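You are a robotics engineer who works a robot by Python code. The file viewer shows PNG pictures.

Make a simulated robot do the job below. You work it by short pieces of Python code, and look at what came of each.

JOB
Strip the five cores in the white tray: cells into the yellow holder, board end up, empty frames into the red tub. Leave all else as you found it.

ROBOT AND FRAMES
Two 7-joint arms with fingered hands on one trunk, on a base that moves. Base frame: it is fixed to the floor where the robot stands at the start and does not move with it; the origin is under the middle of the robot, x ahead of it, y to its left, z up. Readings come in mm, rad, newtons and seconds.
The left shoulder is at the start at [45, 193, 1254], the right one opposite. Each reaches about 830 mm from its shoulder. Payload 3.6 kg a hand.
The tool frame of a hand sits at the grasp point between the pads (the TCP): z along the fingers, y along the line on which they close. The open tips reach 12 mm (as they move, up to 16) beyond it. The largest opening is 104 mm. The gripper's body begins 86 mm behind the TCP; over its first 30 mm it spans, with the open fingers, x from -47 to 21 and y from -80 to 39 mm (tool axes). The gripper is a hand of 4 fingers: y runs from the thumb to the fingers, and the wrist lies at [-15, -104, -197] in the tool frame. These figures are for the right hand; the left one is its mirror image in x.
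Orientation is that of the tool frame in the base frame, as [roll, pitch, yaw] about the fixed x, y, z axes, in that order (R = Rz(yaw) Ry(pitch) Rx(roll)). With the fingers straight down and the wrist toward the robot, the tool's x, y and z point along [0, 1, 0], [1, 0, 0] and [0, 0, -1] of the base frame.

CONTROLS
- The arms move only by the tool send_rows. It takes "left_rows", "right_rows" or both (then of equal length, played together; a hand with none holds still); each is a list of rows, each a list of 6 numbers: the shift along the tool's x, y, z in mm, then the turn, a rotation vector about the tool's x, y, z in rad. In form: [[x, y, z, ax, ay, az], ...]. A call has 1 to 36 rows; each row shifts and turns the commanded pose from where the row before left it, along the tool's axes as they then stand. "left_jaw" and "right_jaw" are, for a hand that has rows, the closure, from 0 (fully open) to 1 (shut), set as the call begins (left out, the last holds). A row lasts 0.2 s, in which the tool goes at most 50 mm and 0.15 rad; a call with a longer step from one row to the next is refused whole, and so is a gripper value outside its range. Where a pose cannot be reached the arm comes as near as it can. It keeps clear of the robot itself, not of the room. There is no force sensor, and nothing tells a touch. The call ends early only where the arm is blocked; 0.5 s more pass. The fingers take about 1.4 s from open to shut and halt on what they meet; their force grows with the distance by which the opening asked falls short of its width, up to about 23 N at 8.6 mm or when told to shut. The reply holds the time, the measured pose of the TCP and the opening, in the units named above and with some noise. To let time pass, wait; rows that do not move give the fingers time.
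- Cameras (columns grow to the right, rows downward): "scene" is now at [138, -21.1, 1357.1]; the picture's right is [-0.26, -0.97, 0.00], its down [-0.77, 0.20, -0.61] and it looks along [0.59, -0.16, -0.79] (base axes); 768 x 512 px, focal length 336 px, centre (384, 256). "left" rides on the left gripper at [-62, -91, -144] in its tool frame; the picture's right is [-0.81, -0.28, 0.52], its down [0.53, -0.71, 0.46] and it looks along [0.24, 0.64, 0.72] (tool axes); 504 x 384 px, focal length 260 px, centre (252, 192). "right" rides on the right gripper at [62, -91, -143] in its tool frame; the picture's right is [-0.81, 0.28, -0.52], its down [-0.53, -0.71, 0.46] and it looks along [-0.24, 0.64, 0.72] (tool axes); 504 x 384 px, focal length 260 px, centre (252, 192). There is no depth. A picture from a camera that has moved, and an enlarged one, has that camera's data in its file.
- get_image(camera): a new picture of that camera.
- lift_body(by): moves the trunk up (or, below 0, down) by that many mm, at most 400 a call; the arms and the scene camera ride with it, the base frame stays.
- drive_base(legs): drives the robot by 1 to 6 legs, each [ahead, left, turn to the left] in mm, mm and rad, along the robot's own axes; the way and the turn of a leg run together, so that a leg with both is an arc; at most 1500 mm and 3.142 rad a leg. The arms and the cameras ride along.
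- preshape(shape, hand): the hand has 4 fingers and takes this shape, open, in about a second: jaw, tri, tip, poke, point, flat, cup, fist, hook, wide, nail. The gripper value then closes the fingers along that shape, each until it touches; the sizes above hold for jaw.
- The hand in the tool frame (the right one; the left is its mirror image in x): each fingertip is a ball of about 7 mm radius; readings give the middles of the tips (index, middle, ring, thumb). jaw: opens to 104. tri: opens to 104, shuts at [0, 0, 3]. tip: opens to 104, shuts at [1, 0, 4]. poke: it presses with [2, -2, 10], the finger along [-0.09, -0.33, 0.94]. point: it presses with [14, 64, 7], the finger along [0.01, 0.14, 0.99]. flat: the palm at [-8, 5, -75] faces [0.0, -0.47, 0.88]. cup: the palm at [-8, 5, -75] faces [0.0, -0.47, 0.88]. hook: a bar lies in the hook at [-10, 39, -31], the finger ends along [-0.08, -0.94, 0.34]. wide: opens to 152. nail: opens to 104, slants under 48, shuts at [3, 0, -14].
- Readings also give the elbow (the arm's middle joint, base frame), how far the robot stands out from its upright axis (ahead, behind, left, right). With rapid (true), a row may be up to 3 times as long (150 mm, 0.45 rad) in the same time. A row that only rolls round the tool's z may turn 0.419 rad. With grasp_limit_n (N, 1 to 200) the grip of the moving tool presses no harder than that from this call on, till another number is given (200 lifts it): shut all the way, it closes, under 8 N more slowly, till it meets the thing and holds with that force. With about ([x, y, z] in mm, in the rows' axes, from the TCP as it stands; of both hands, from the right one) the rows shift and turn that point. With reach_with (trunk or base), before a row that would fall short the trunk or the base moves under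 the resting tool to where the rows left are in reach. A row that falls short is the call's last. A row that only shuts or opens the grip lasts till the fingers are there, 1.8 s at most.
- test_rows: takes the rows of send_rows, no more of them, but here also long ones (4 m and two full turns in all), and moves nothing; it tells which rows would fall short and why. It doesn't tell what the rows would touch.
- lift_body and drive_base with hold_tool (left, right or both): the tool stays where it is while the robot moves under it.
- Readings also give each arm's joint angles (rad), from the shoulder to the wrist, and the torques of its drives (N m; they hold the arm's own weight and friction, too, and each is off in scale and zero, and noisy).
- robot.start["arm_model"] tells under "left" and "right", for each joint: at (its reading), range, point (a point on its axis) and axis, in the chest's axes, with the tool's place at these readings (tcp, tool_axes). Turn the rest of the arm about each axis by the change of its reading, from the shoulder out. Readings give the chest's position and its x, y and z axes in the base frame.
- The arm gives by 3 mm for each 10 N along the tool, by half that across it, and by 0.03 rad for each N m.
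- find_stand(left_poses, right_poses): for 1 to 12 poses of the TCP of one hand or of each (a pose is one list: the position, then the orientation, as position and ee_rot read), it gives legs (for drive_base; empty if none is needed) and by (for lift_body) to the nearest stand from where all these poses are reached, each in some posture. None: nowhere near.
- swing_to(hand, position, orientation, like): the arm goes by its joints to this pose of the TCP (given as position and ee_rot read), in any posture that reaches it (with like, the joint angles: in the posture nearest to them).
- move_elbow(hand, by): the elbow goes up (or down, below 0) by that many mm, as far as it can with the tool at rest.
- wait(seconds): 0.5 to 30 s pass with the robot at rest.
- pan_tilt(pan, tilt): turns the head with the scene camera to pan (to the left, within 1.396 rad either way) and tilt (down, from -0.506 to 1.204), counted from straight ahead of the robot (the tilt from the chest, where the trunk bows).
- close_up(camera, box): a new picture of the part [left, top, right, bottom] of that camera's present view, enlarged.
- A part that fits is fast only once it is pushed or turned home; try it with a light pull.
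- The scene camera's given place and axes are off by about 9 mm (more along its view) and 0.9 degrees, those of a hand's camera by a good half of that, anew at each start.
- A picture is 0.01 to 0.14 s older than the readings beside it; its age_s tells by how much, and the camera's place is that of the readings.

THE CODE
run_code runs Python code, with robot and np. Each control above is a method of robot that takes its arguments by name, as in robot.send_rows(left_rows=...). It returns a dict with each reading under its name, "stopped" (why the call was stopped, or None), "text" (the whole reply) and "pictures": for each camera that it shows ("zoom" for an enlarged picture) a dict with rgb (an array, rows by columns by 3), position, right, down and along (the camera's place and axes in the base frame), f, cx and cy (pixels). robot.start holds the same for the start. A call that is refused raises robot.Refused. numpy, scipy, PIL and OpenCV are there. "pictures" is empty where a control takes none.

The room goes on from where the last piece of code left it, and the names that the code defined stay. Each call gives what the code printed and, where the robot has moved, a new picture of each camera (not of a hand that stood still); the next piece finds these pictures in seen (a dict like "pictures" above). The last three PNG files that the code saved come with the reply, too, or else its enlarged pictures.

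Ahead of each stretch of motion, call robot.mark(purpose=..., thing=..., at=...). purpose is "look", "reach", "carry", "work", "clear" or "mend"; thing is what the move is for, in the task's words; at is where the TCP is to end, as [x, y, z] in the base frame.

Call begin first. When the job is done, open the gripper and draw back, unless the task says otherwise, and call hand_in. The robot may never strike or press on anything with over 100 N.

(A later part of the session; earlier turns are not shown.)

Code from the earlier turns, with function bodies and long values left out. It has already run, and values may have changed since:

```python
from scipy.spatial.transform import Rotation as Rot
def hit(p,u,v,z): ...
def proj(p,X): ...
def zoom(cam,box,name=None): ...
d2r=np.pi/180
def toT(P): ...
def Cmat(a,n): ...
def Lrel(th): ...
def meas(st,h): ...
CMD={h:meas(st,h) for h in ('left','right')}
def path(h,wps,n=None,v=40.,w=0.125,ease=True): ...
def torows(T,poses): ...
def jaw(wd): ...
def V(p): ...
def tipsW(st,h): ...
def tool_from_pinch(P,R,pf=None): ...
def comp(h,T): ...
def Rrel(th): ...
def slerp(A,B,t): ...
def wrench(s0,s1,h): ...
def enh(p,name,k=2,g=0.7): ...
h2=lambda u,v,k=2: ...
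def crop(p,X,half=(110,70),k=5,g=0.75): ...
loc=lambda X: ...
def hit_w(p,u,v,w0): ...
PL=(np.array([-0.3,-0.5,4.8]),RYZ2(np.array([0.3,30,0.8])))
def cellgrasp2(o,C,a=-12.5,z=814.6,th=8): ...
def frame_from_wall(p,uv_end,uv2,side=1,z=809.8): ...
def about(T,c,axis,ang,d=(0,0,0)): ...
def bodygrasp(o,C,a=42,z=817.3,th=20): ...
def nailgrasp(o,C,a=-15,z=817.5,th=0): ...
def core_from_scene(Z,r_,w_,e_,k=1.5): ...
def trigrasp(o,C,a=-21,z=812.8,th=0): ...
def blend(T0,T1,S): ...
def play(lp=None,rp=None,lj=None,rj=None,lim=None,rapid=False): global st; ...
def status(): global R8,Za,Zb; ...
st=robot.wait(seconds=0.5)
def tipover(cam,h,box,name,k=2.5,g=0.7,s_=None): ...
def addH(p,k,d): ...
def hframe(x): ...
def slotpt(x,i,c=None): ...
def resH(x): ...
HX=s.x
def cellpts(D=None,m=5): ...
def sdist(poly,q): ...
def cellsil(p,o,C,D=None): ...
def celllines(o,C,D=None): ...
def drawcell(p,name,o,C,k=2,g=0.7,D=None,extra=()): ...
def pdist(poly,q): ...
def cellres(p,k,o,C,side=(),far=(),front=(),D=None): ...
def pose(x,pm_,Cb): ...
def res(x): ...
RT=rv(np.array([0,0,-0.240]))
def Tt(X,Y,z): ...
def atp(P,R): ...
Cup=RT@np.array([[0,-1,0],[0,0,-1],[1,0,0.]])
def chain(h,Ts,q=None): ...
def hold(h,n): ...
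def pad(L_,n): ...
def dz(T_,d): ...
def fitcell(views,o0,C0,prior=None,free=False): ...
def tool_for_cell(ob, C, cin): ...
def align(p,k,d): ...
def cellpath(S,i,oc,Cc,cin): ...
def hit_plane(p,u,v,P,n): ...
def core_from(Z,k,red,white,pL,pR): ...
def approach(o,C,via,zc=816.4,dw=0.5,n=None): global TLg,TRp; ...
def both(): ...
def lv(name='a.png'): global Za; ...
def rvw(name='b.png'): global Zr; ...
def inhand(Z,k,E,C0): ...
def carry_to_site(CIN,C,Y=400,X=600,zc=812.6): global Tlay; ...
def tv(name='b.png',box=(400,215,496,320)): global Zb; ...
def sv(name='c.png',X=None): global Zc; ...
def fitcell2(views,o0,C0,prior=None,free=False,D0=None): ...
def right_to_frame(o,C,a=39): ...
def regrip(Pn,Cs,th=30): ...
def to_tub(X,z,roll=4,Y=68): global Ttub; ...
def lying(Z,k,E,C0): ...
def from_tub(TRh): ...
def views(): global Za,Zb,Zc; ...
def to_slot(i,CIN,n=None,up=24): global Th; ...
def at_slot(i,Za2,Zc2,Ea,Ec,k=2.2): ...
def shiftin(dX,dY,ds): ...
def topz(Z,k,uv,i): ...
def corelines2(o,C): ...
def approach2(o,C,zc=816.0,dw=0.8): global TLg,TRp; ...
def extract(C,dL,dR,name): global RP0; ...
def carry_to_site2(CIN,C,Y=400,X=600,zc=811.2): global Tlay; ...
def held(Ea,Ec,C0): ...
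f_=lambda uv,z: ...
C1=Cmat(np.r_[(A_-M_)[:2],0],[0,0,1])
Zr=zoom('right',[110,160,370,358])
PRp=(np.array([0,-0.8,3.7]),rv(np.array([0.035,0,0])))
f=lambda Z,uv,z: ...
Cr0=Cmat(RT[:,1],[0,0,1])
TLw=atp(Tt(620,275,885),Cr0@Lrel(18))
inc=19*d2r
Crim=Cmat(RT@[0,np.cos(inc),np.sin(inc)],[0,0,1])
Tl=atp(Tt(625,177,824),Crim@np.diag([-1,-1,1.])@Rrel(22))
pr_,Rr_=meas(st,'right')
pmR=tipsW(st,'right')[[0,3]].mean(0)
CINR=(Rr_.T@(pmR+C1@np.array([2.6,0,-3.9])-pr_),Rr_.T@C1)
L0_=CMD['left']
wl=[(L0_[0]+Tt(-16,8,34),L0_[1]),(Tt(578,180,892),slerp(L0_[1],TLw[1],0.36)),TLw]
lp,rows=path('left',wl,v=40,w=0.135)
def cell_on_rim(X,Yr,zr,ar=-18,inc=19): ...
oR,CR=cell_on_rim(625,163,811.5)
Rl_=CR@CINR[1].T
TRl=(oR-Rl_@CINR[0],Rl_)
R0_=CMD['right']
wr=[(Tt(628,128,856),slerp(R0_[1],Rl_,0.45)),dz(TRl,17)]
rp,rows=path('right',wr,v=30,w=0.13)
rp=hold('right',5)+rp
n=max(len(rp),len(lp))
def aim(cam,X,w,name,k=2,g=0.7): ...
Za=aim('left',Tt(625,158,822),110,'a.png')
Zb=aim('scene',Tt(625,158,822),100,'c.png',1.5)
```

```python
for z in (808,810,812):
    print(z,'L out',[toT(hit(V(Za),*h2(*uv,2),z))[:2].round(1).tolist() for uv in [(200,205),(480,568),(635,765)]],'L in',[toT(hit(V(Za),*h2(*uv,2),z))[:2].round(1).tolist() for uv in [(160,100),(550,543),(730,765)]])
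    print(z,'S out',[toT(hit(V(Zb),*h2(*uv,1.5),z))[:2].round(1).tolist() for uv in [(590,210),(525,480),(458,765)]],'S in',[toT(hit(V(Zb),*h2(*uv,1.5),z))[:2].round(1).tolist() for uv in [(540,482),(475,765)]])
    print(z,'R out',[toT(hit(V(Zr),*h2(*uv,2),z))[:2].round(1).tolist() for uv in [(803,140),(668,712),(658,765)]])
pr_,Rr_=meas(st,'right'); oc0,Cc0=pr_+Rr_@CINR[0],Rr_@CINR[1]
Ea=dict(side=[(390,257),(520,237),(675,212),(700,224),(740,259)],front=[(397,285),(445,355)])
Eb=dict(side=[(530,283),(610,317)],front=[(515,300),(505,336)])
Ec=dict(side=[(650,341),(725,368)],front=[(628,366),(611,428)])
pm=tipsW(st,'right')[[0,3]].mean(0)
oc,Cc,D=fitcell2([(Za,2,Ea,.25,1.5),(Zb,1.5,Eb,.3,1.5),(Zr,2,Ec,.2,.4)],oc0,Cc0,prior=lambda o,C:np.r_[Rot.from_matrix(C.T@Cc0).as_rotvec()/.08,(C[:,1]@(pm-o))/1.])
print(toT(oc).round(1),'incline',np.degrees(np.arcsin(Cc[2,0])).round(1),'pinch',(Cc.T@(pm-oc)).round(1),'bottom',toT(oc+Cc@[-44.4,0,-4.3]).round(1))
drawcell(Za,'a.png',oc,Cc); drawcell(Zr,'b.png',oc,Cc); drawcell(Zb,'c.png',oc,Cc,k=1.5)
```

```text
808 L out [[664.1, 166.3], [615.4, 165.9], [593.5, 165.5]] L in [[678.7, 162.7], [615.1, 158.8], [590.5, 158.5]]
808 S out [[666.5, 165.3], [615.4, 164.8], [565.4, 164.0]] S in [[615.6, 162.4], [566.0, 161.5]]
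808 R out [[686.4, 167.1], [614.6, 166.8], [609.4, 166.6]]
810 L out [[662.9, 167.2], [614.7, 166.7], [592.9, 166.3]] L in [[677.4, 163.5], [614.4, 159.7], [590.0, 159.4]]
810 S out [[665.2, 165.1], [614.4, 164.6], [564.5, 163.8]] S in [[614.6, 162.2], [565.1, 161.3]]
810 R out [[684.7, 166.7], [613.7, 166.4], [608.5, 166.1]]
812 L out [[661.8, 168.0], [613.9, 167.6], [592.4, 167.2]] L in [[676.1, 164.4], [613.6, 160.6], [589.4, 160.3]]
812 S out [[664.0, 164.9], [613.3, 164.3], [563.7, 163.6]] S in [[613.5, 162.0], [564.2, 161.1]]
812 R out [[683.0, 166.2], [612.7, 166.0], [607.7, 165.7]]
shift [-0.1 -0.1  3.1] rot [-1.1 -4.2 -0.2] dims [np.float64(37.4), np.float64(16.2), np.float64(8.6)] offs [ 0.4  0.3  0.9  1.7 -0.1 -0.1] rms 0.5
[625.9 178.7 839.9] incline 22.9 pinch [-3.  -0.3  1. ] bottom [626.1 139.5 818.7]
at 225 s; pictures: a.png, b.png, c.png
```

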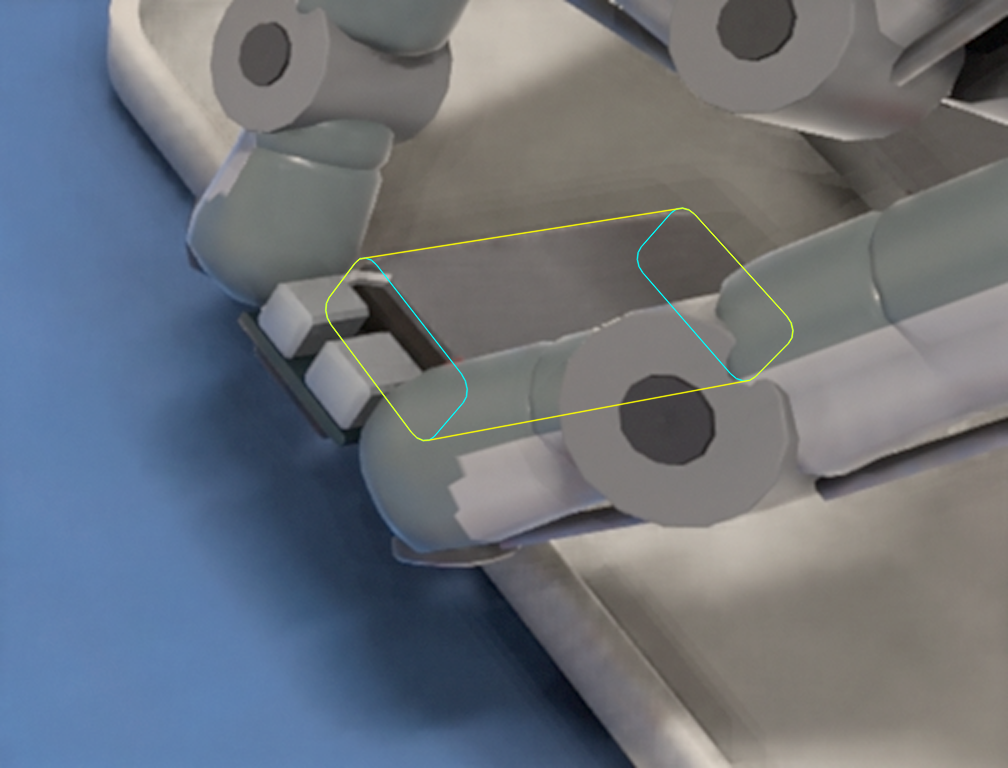

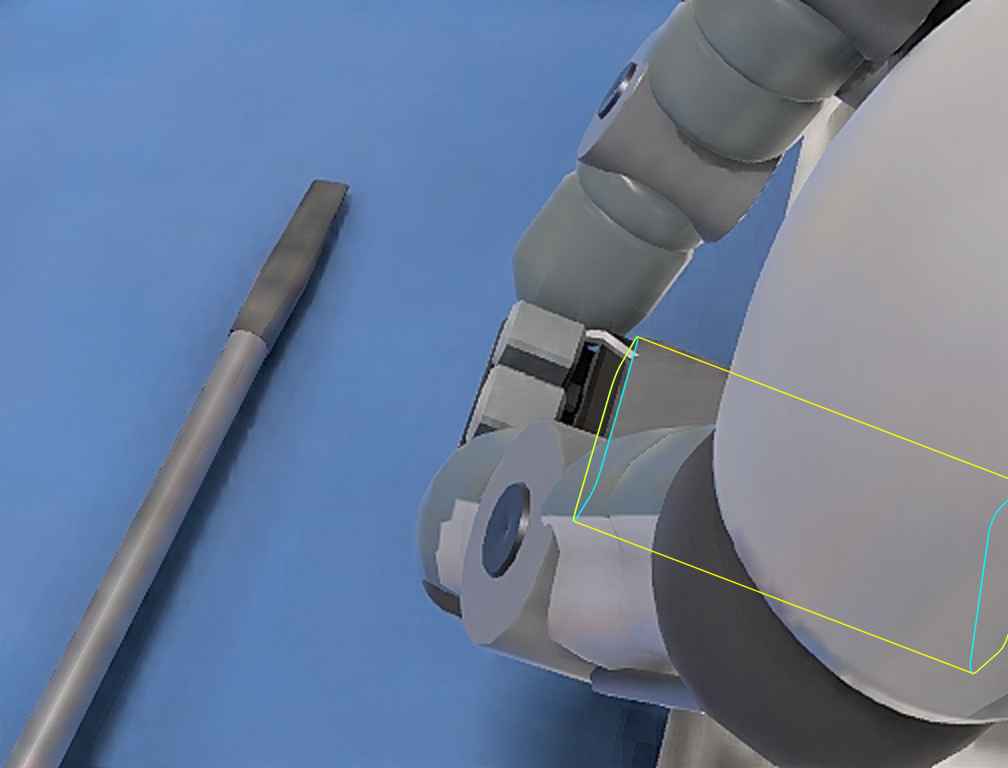

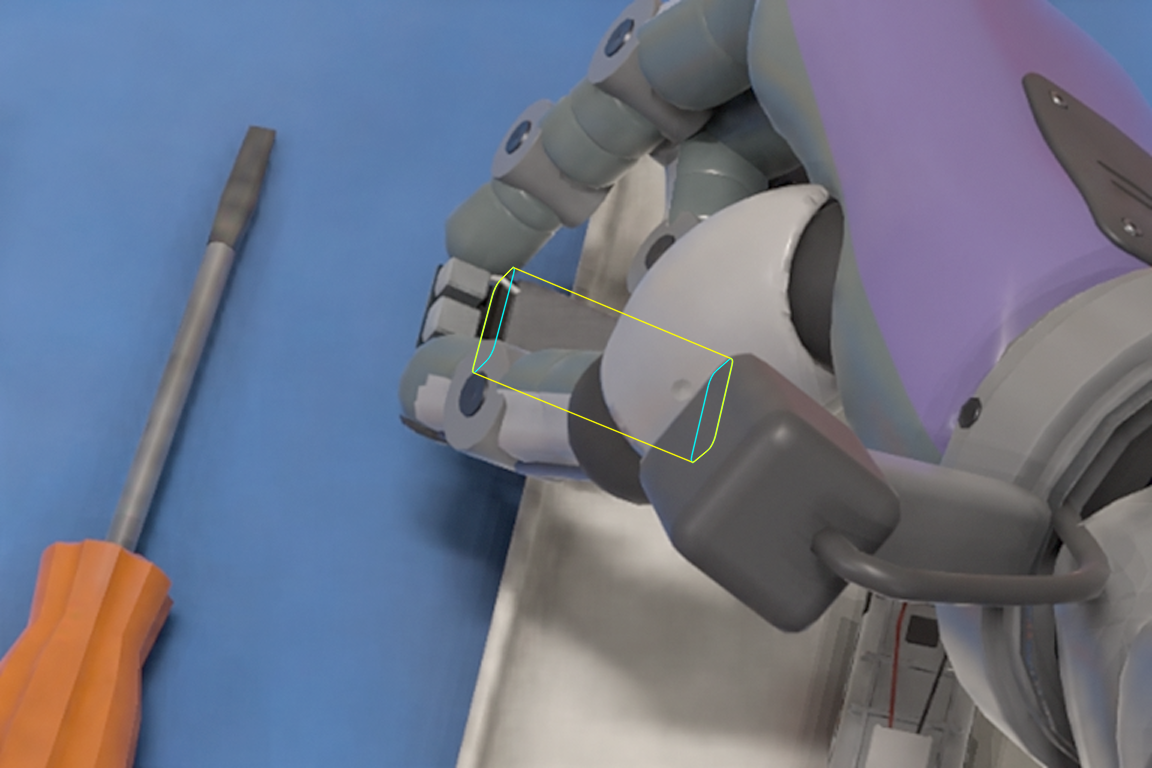

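```python
CINR=(Rr_.T@(oc-pr_),Rr_.T@Cc)
oR,CR=cell_on_rim(625.5,163.4,810.6,ar=-17.5,inc=19); print(toT(oR+CR@[-44.4,0,-4.3]).round(1))
Rl_=CR@CINR[1].T; TRl=comp('right',(oR-Rl_@CINR[0],Rl_))
REF=st
play(None,blend(CMD['right'],TRl,[(0.5,0.25),(0.9,0.65),(1,0.92),(1,1)]))
print(wrench(REF,st,'right')[0].round(1))
Za=aim('left',Tt(625,158,812),100,'a.png')
pr_,Rr_=meas(st,'right'); oc0,Cc0=pr_+Rr_@CINR[0],Rr_@CINR[1]; print(toT(oc0).round(1),toT(oR).round(1))
```

```text
[625.4 138.6 801.8]
t 225.9 stopped None
right [648.6  19.4 822.9] err [ 0.12  0.85 -0.92] [-0.1   0.1   0.16] w 12.0 q [ 0.46  0.23 -0.73  1.81  0.15 -0.86  1.04] tq [ 6.07 -2.92  2.34  5.22  0.13  1.2  -0.04]
[-0.9  0.6  0.2]
[624.2 179.5 820.8] [625.3 179.2 820.4]
at 226 s; pictures: scene, right, a.png
```

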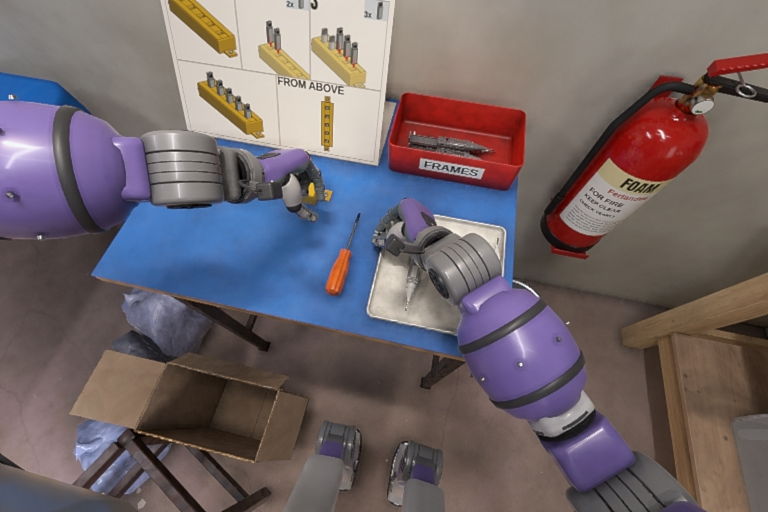

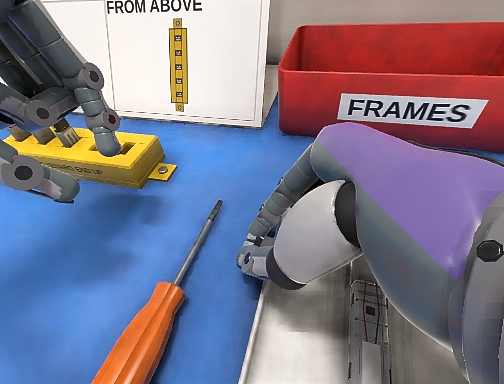

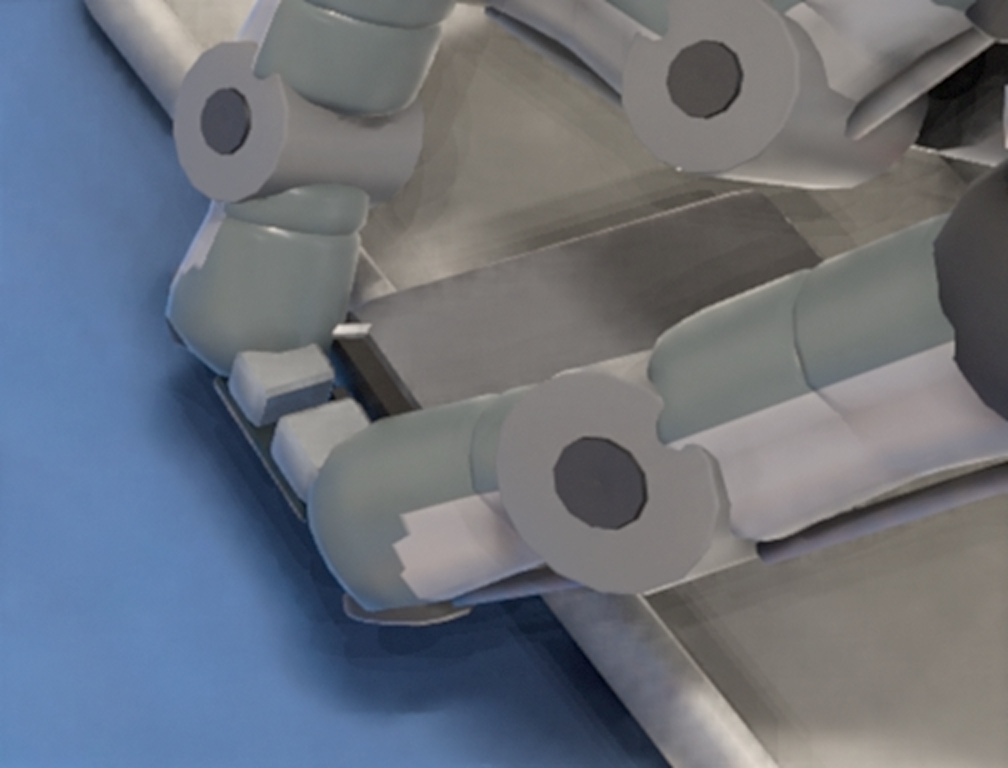

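```python
rvw('b.png'); Zb=aim('scene',Tt(625,158,812),80,'c.png',1.5)
Ea=dict(side=[(385,297),(560,238),(720,193),(775,205),(815,256)],front=[(373,345),(418,405)])
pm=tipsW(st,'right')[[0,3]].mean(0)
pin=CINR[1].T@(Rr_.T@(pm-pr_)-CINR[0]); print(pin)
oc,Cc,D=fitcell2([(Za,2,Ea,.25,.6)],oc0,Cc0,prior=lambda o,C:np.r_[(C.T@(pm-o)-pin)/.7,C[2,1]/.05])
print(toT(oc).round(1),'incline',np.degrees(np.arcsin(Cc[2,0])).round(1),'pinch',(Cc.T@(pm-oc)).round(1),'bottom',toT(oc+Cc@[-44.4,0,-4.3]).round(1),'at-17',toT(oc+Cc@[-17,0,-4.3]).round(1))
drawcell(Za,'a.png',oc,Cc,extra=[(Tt(590,163.5,810.6),Tt(680,164.3,810.6))])
```

```text
[-2.31 -0.11  1.37]
shift [-0.8 -0.4  0. ] rot [-1.1 14.5 -2.3] dims [np.float64(37.4), np.float64(16.2), np.float64(8.6)] offs [ 0.2 -0.4] rms 0.51
[624.6 178.7 820.6] incline 4.7 pinch [-1.8  0.2  0.9] bottom [622.8 134.9 812.7] at-17 [623.9 162.1 814.9]
at 226 s; pictures: b.png, c.png, a.png
```

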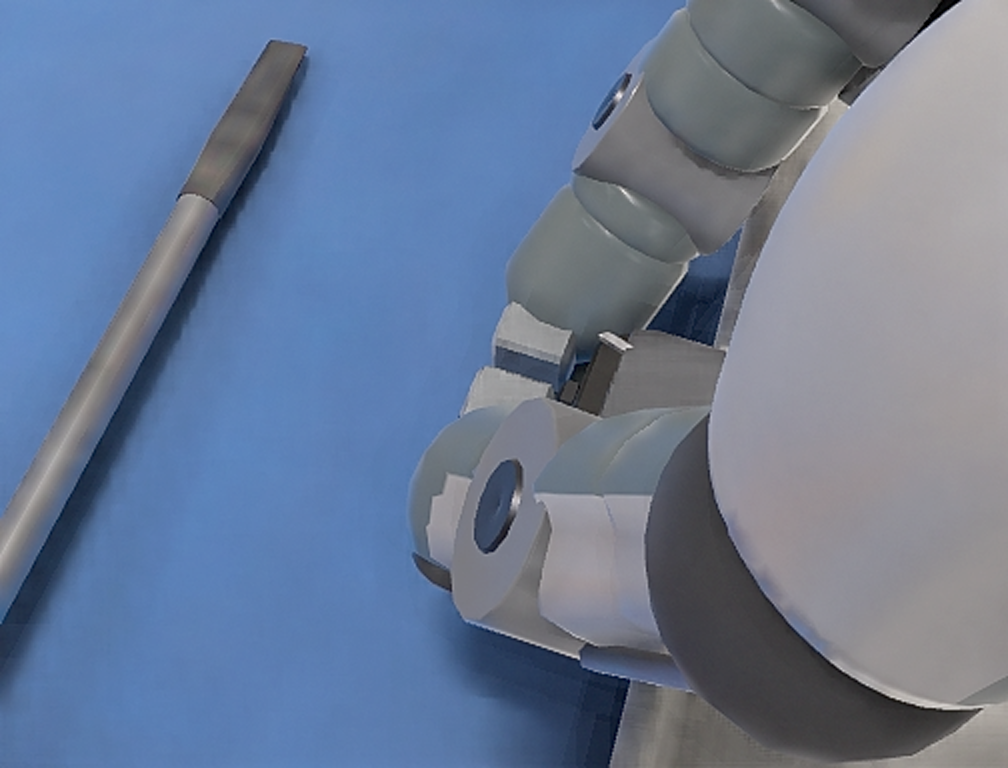

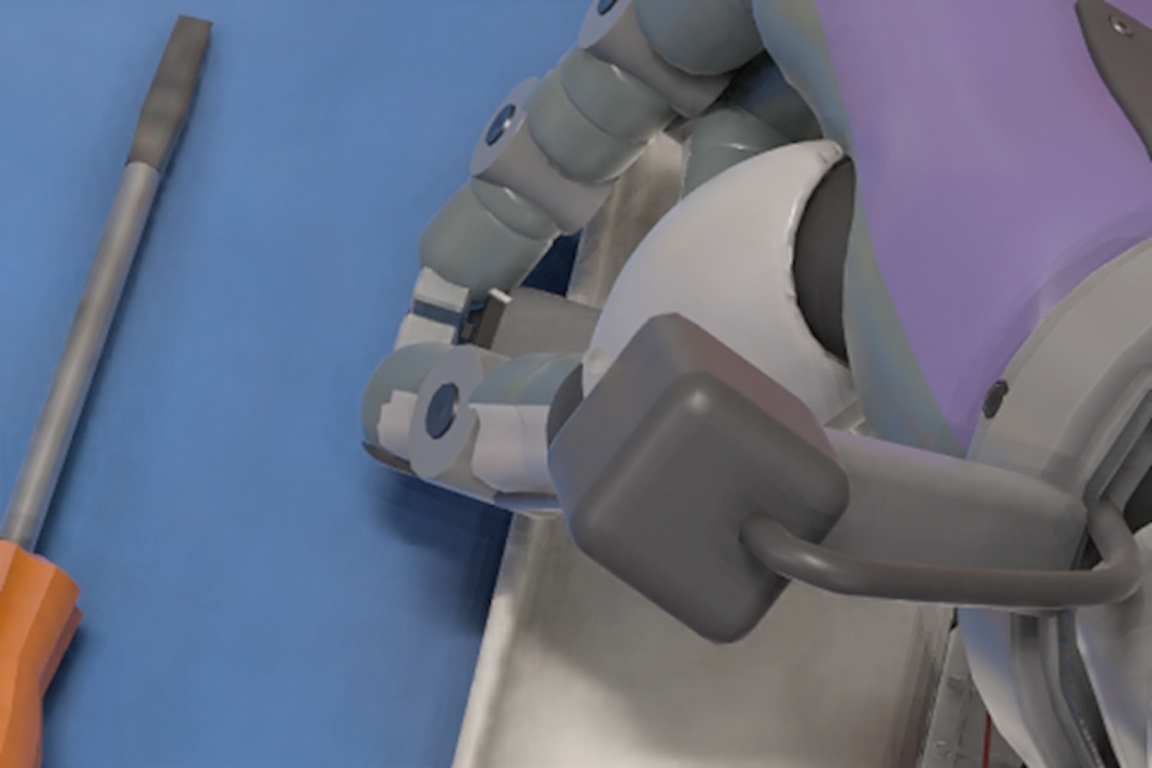

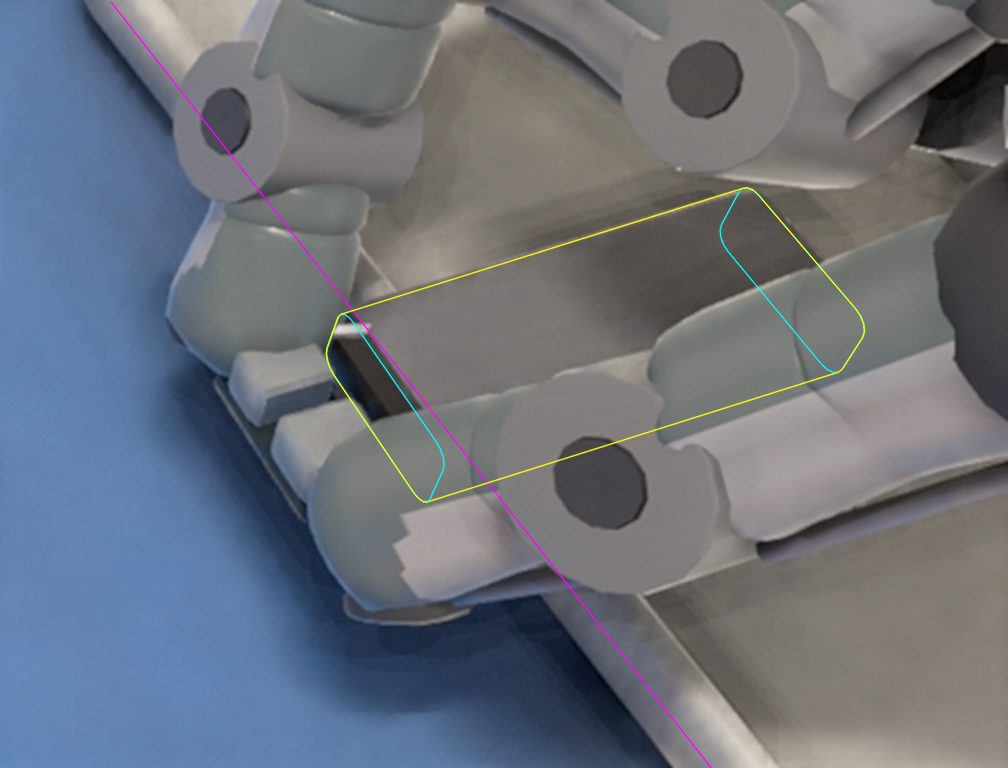

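```python
R0_=CMD['right']
play(None,[(R0_[0]+Tt(0,-1.5,2.0),R0_[1])])
play(None,hold('right',2),rj=jaw(25))
Za=aim('left',Tt(625,158,815),100,'a.png'); rvw('b.png')
```

```text
t 226.4 stopped None
right [649.  16. 824.] err [ 0.87 -1.09 -1.82] [-0.1   0.1   0.16] w 11.3 q [ 0.46  0.24 -0.73  1.81  0.15 -0.87  1.03] tq [ 6.6  -2.13  2.5   5.51  0.14  1.19 -0.03]
t 227.9 stopped None
right [649.1  16.2 824.2] err [ 0.97 -0.89 -1.62] [-0.1   0.1   0.16] w 25.8 q [ 0.46  0.24 -0.73  1.81  0.15 -0.87  1.03] tq [ 6.29 -2.71  2.33  5.43  0.08  1.09 -0.01]
at 228 s; pictures: scene, right, a.png, b.png
```

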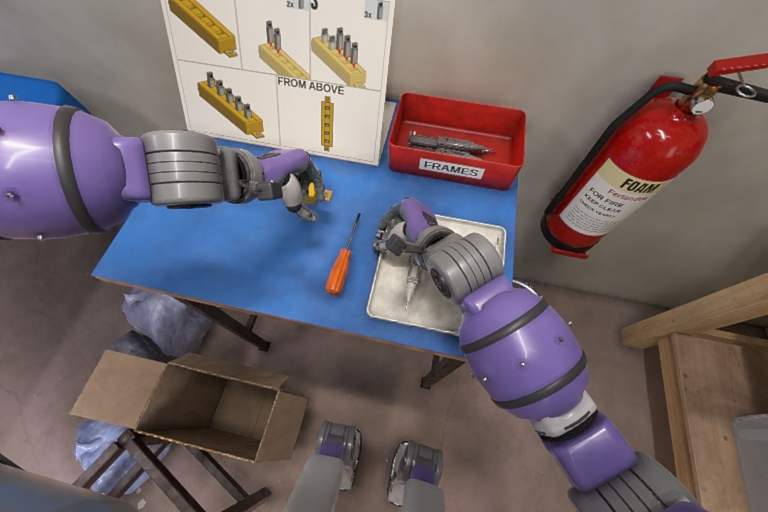

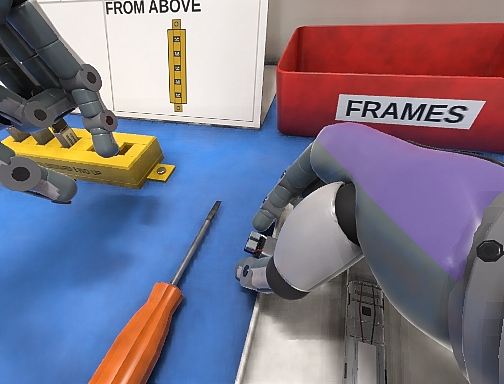

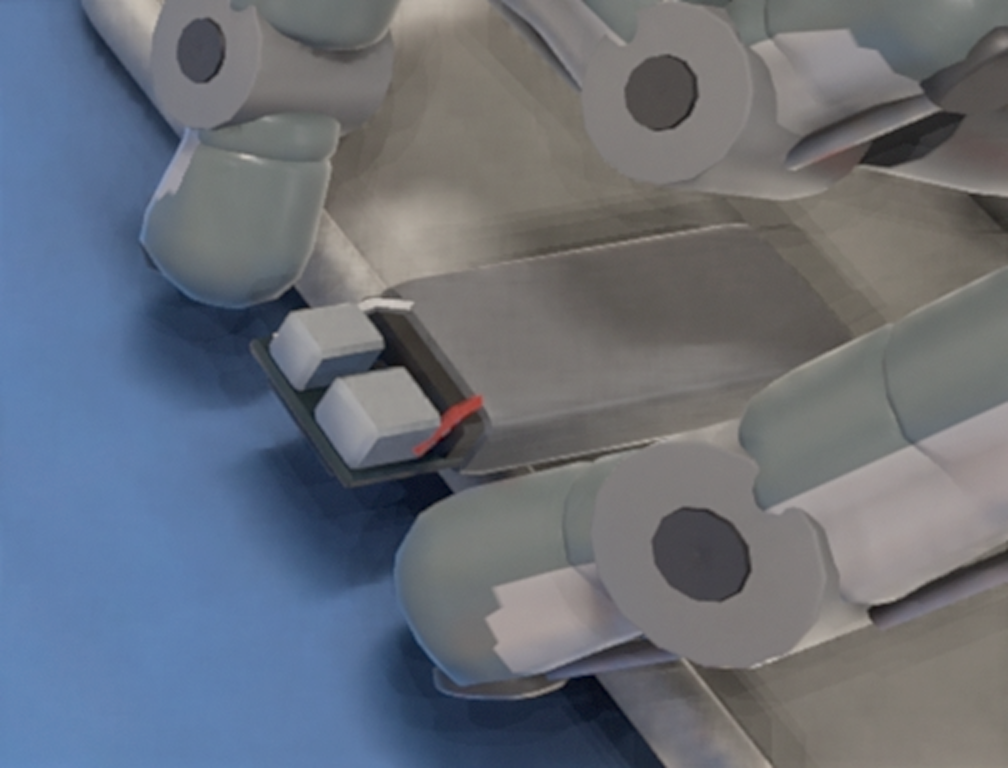

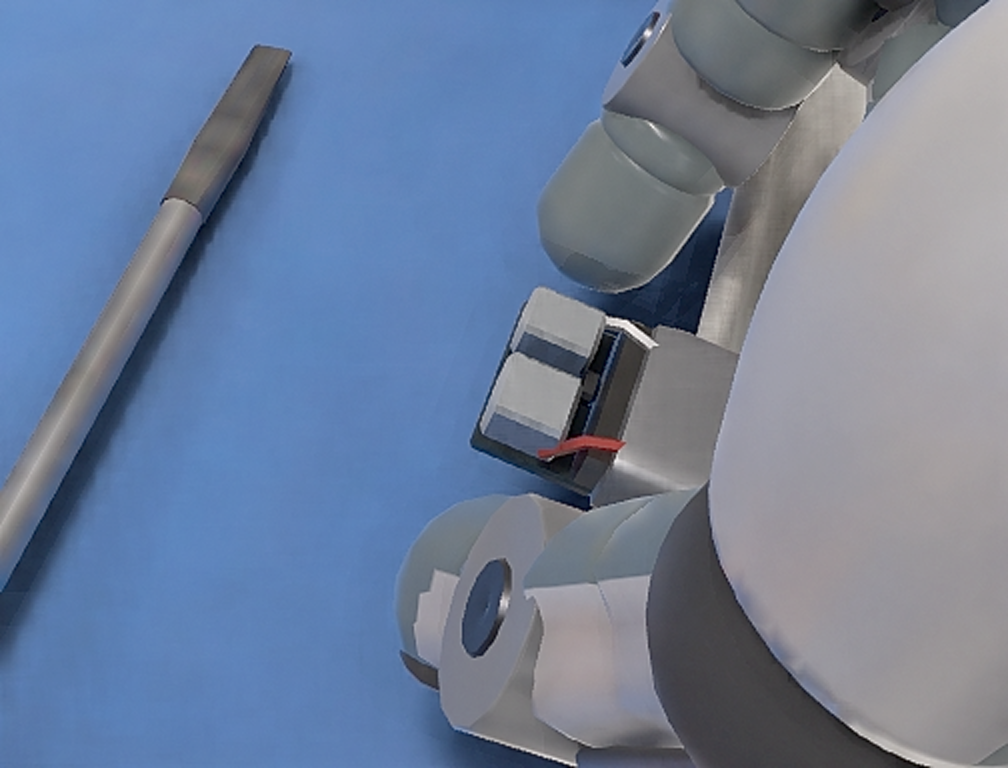

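```python
Ea=dict(side=[(405,282),(560,251),(735,225),(775,243),(850,333),(475,474),(620,447),(735,423)],front=[(417,315),(478,398)])
Ec=dict(side=[(675,328),(735,352)],front=[(652,357),(626,433)])
o0,C0=cell_on_rim(625,162,814,ar=-15,inc=24)
oc,Cc,D=fitcell2([(Za,2,Ea,.2,1.2),(Zr,2,Ec,.2,.8)],o0,C0,prior=lambda o,C:np.r_[((o+C@[-44,0,-4.1])[2]-802)/.6,C[2,1]/.02])
print(toT(oc).round(1),'incline',np.degrees(np.arcsin(Cc[2,0])).round(1),'yaw',np.degrees(np.arctan2(*(RT.T@Cc[:,0])[[1,0]])).round(1),'bottom',toT(oc+Cc@[-44.4,0,-4.3]).round(1),[toT(oc+Cc@[a,0,-4.3]).round(1) for a in (-10,-13,-16)])
drawcell(Za,'a.png',oc,Cc); oRim,CRim=oc,Cc
Zf=zoom('right',[310,270,440,384]); Zf['cam']='right'; enh(Zf,'b.png',2,0.7)
Zs=zoom('scene',[365,245,470,315]); Zs['cam']='scene'; enh(Zs,'c.png',1.5,0.7)
```

```text
shift [-2.8 -3.7 -2.7] rot [-1.7  6.2 -2.6] dims [np.float64(37.4), np.float64(16.2), np.float64(8.6)] offs [ 1.1  0.9  0.1 -2.2] rms 0.98
[628.5 173.1 820.4] incline 17.8 yaw 87.2 bottom [626.6 132.2 802.8] [array([628.2, 164.9, 813.3]), array([628.1, 162.1, 812.3]), array([627.9, 159.2, 811.4])]
at 228 s; pictures: a.png, b.png, c.png
```

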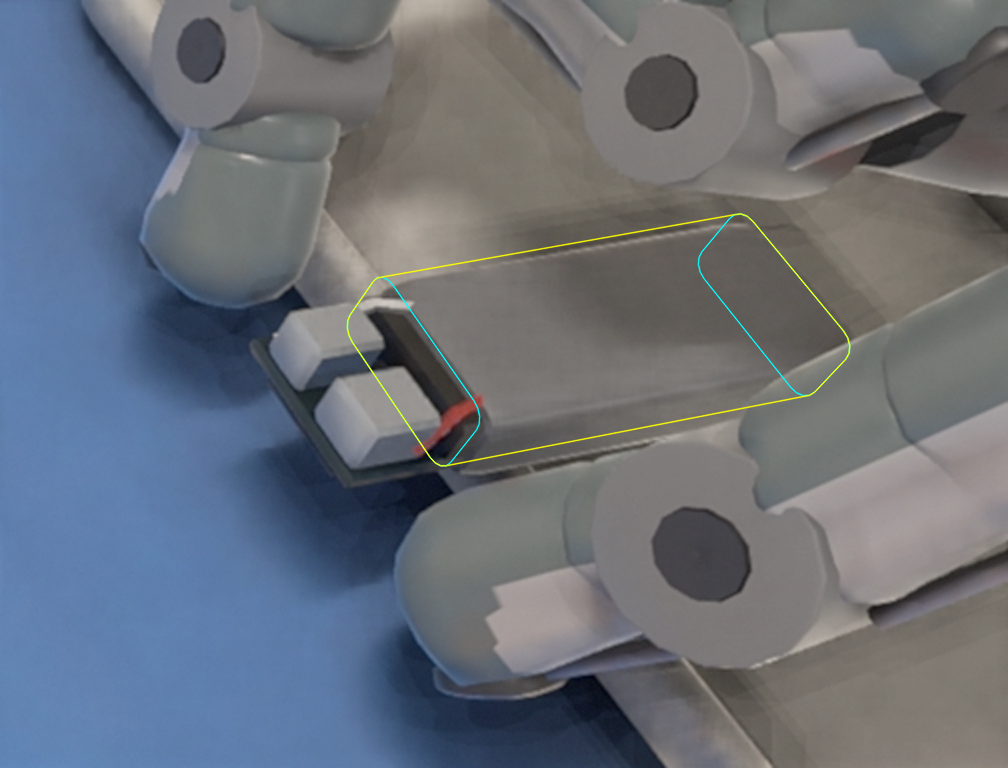

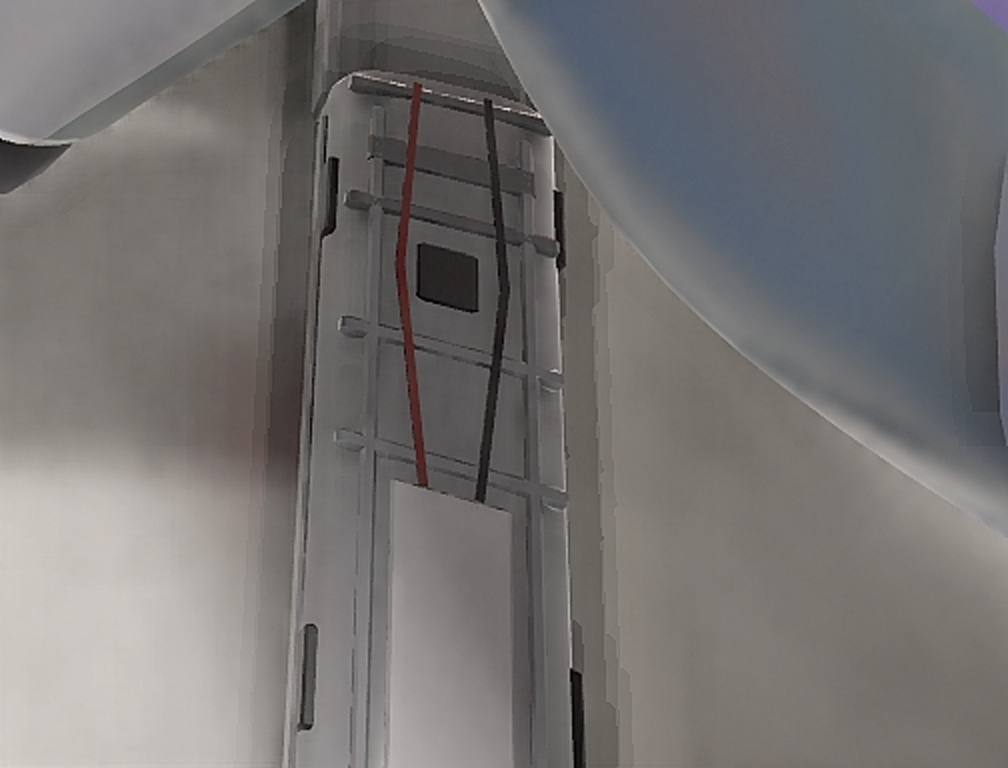

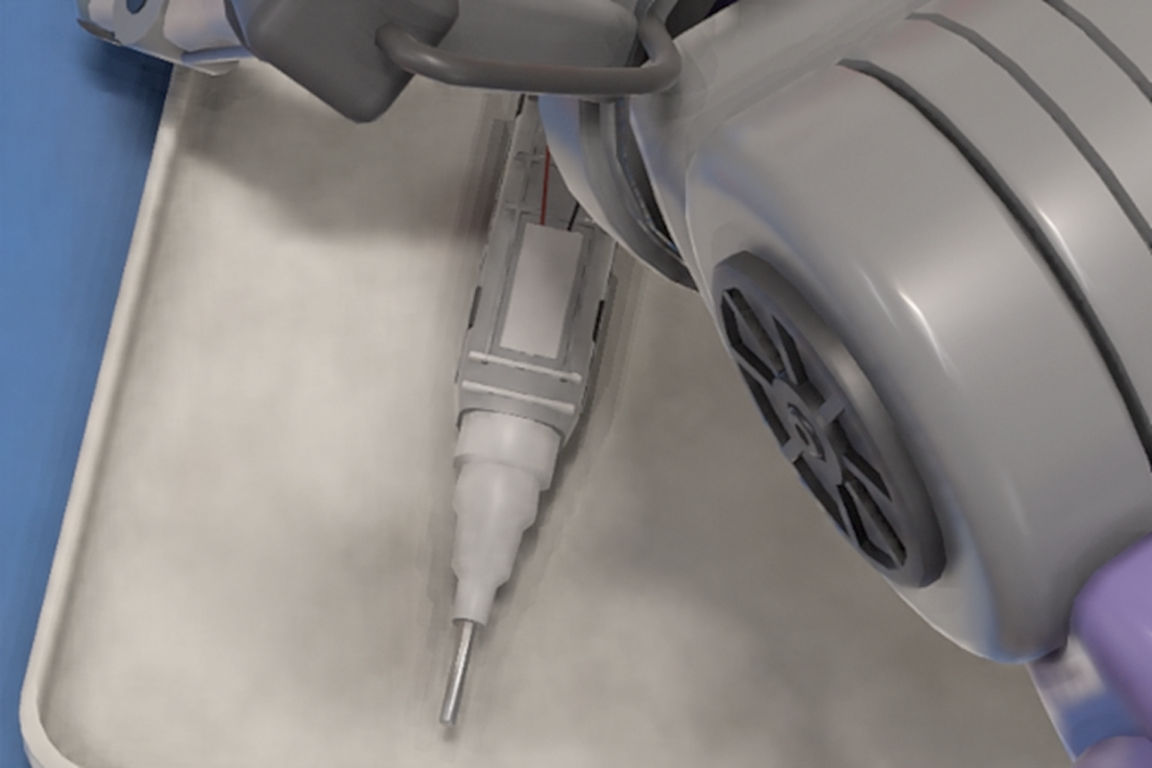

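```python
am=robot.start['arm_model']['left']; print(am.keys() if isinstance(am,dict) else type(am))
try: print([j['range'] for j in am['joints']])
except Exception as e: print(am)
print(st['left_joint angles'],st['left_elbow'])
# frame pose
lab=[hit(V(Zs),*h2(*uv,1.5),z) for uv,z in [((526,224),817.9),((584,232),817.9),((556,358),817.3),((499,347),817.3)]]; tip=hit(V(Zs),*h2(448,720,1.5),811)
labR=[hit(V(Zf),*h2(*uv,2),817.9) for uv in [(392,480),(511,512)]]; rib=[hit(V(Zf),*h2(*uv,2),818.3) for uv in [(418,86),(488,101)]]
print([toT(x).round(1) for x in lab+[tip]+labR+rib])
a_=tip-np.mean(rib,0); a_[2]=0; Cf1=Cmat(a_,[0,0,1]); of1=(np.mean(lab[:2],0)+np.mean(labR,0))/2-Cf1[:,0]*42.5; of1[2]=801.8; print(toT(of1).round(1),(RT.T@Cf1[:,0]).round(3))
CRim=Cmat(RT@[0.03,np.cos(19*d2r),np.sin(19*d2r)],[0,0,1]); oRim=Tt(627.5,173,821)
for th in (35,42):
    TLp=atp(oRim+CRim@[-2.5,0,1.5],CRim@Lrel(th)); Ti=atp(slotpt(HX,4)+[0,0,49],Cup@Lrel(th))
    lp,rows=path('left',[dz(TLp,30),TLp,dz(TLp,40),dz(Ti,20),Ti,dz(Ti,-22)],v=49,w=0.148,ease=False); print(th,len(rows),robot.test_rows(left_rows=rows[:36])['text'][:300])
    chain('left',[TLp,Ti],q=[0.6,0.4,-0.2,1.7,0.2,-1,0.8])
```

```text
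dict_keys(['at', 'range', 'point', 'axis', 'slides', 'tcp', 'tool_axes'])
{'at': [0.69883, 0.17802, -0.35116, 2.22006, 0.06859, -1.8956, 0.40876], 'range': [[-1.15192, 2.96706], [-0.40143, 2.56563], [-2.56563, 2.56563], [0.03491, 2.51327], [-2.86234, 2.86234], [-2.00713, 2.00713], [-3.00197, 3.00197]], 'point': [[20.0, 124.6, 0.0], [20.0, 192.6, 0.0], [79.3, 209.2, -70.5], [239.7, 238.0, -218.8], [288.1, 201.4, -143.6], [331.4, 127.6, 32.6], [377.0, 127.6, 1.9]], 'axis': [[0.0, -1.0, 0.0], [0.7656, 0.0, 0.6433], [-0.6332, -0.177, 0.7535], [-0.1564, -0.9242, -0.3485], [-0.221, 0.3767, -0.8996], [-0.222, -0.9176, -0.3297], [-0.8295, 0.0, 0.5585]], 'slides': [False, False, False, False, False, False, False], 'tcp': [494.5, 112.6, -119.8], 'tool_axes': [[0.0, 1.0, 0.0], [0.9453, 0.0, 0.3263], [0.3263, 0.0, -0.9453]]}
[1.271, 1.216, -1.531, 2.176, 0.443, -0.759, 1.496] [486.2, 466.1, 1173.1]
[array([581. , 103.8, 817.9]), array([581.7,  94.7, 817.9]), array([560.1,  95.2, 817.3]), array([559.9, 104.1, 817.3]), array([502.1, 100.6, 811. ]), array([584.8, 102.3, 817.9]), array([584.7,  93.3, 817.9]), array([619. , 100.2, 818.3]), array([619. ,  94.1, 818.3])]
[625.5  97.3 801.8] [-1.    0.03  0.  ]
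35 20 every row is in reach
left fingertips at the last pose, as now bent (base frame): [[784.0, 180.0, 858.0], [752.0, 150.0, 895.0], [750.0, 154.0, 912.0], [746.0, 189.0, 859.0]]
left [627. 172. 825.] err 0.0 margin 0.51 [ 0.45  0.52 -0.61  2.01  0.24 -1.12  0.84] elbow [304. 428. 980.]
left [698. 360. 882.] err 0.0 margin 0.48 [ 0.5   0.08 -0.32  1.74 -0.86 -1.38 -0.05] elbow [326. 302. 951.]
42 20 every row is in reach
left fingertips at the last pose, as now bent (base frame): [[784.0, 181.0, 858.0], [754.0, 155.0, 898.0], [752.0, 160.0, 916.0], [746.0, 189.0, 858.0]]
left [627. 172. 825.] err 0.0 margin 0.53 [ 0.38  0.52 -0.51  1.99  0.37 -1.    0.78] elbow [288. 429. 977.]
left [698. 361. 883.] err 0.0 margin 0.32 [ 1.58  0.67 -1.92  1.8   0.31 -1.69  1.14] elbow [ 494.  459. 1163.]
at 228 s; pictures: scene
```

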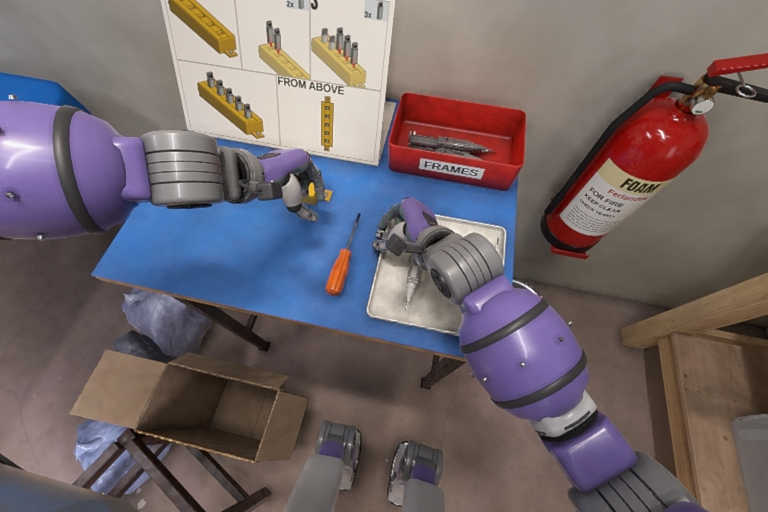

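```python
of1=of1+Tt(1,-0.6,0); Cfr=Cf1@np.diag([-1,-1,1.])
Pf=of1+Cf1@[39,0,0]; Pf[2]=815.2; TRf=tool_from_pinch(Pf,Cfr@Rrel(11),PRp); R0_=CMD['right']
wr=[(R0_[0]+Tt(0,-6,24),slerp(R0_[1],TRf[1],0.08)),(Tt(604,130,860),slerp(R0_[1],TRf[1],0.55)),dz(TRf,22)]
rp,_=path('right',wr,v=32,w=0.135); rp=rp[:-1]+[dz(TRf,18),dz(TRf,8),dz(TRf,1.5),TRf]
PLp=(np.array([-0.5,-1.0,3.3]),PL[1])
TLp=tool_from_pinch(oRim+CRim@[-2.5,0,1.5],CRim@Lrel(38),PLp); TLh=dz(TLp,16)
lp,_=path('left',[(TLp[0]+Tt(-2,35,45),TLp[1]),TLh],v=26,w=0.1)
n=len(rp); lp=hold('left',n-len(lp)-1)+lp; lp=pad(lp,n); print(n)
print(robot.test_rows(left_rows=torows(CMD['left'],lp),right_rows=torows(CMD['right'],rp))['text'][:60])
robot.mark(purpose='reach',thing='the empty frame of core 1 and its cell on the rim',at=[float(x) for x in TRf[0]])
play(lp,rp,lj=jaw(24),rj=jaw(28))
print('R',((tipsW(st,'right')[[0,3]]-of1)@Cf1).round(1)); print('L',((tipsW(st,'left')[[0,3]]-oRim)@CRim).round(1))
lv('a.png'); rvw('b.png'); Zb=aim('scene',Tt(620,145,815),100,'c.png',1.5)
```

```text
17
every row is in reach
left fingertips at the last pose, as n
t 231.7 stopped None
left [652.4  17.4 838.5] err [ 1.23  0.02 -2.09] [ 0.07 -0.27 -0.06] w 24.4 q [ 1.15  0.87 -1.52  2.04  0.2  -0.91  1.64] tq [10.63  4.63  6.8   3.94 -0.5   0.36 -0.23]
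right [597.  -45.8 819. ] err [ 2.23 -1.01  0.14] [-0.06  0.08  0.18] w 29.1 q [ 1.07  0.5  -1.18  1.54  1.47 -1.06 -0.75] tq [9.89 0.18 7.24 3.55 0.6  0.45 0.  ]
R [[ 37.3 -21.6  13.7]
 [ 36.9  21.5  13.5]]
L [[  2.9 -21.2  13.8]
 [  2.5  17.7  14.5]]
at 232 s; pictures: scene, right, left, a.png, b.png, c.png
```

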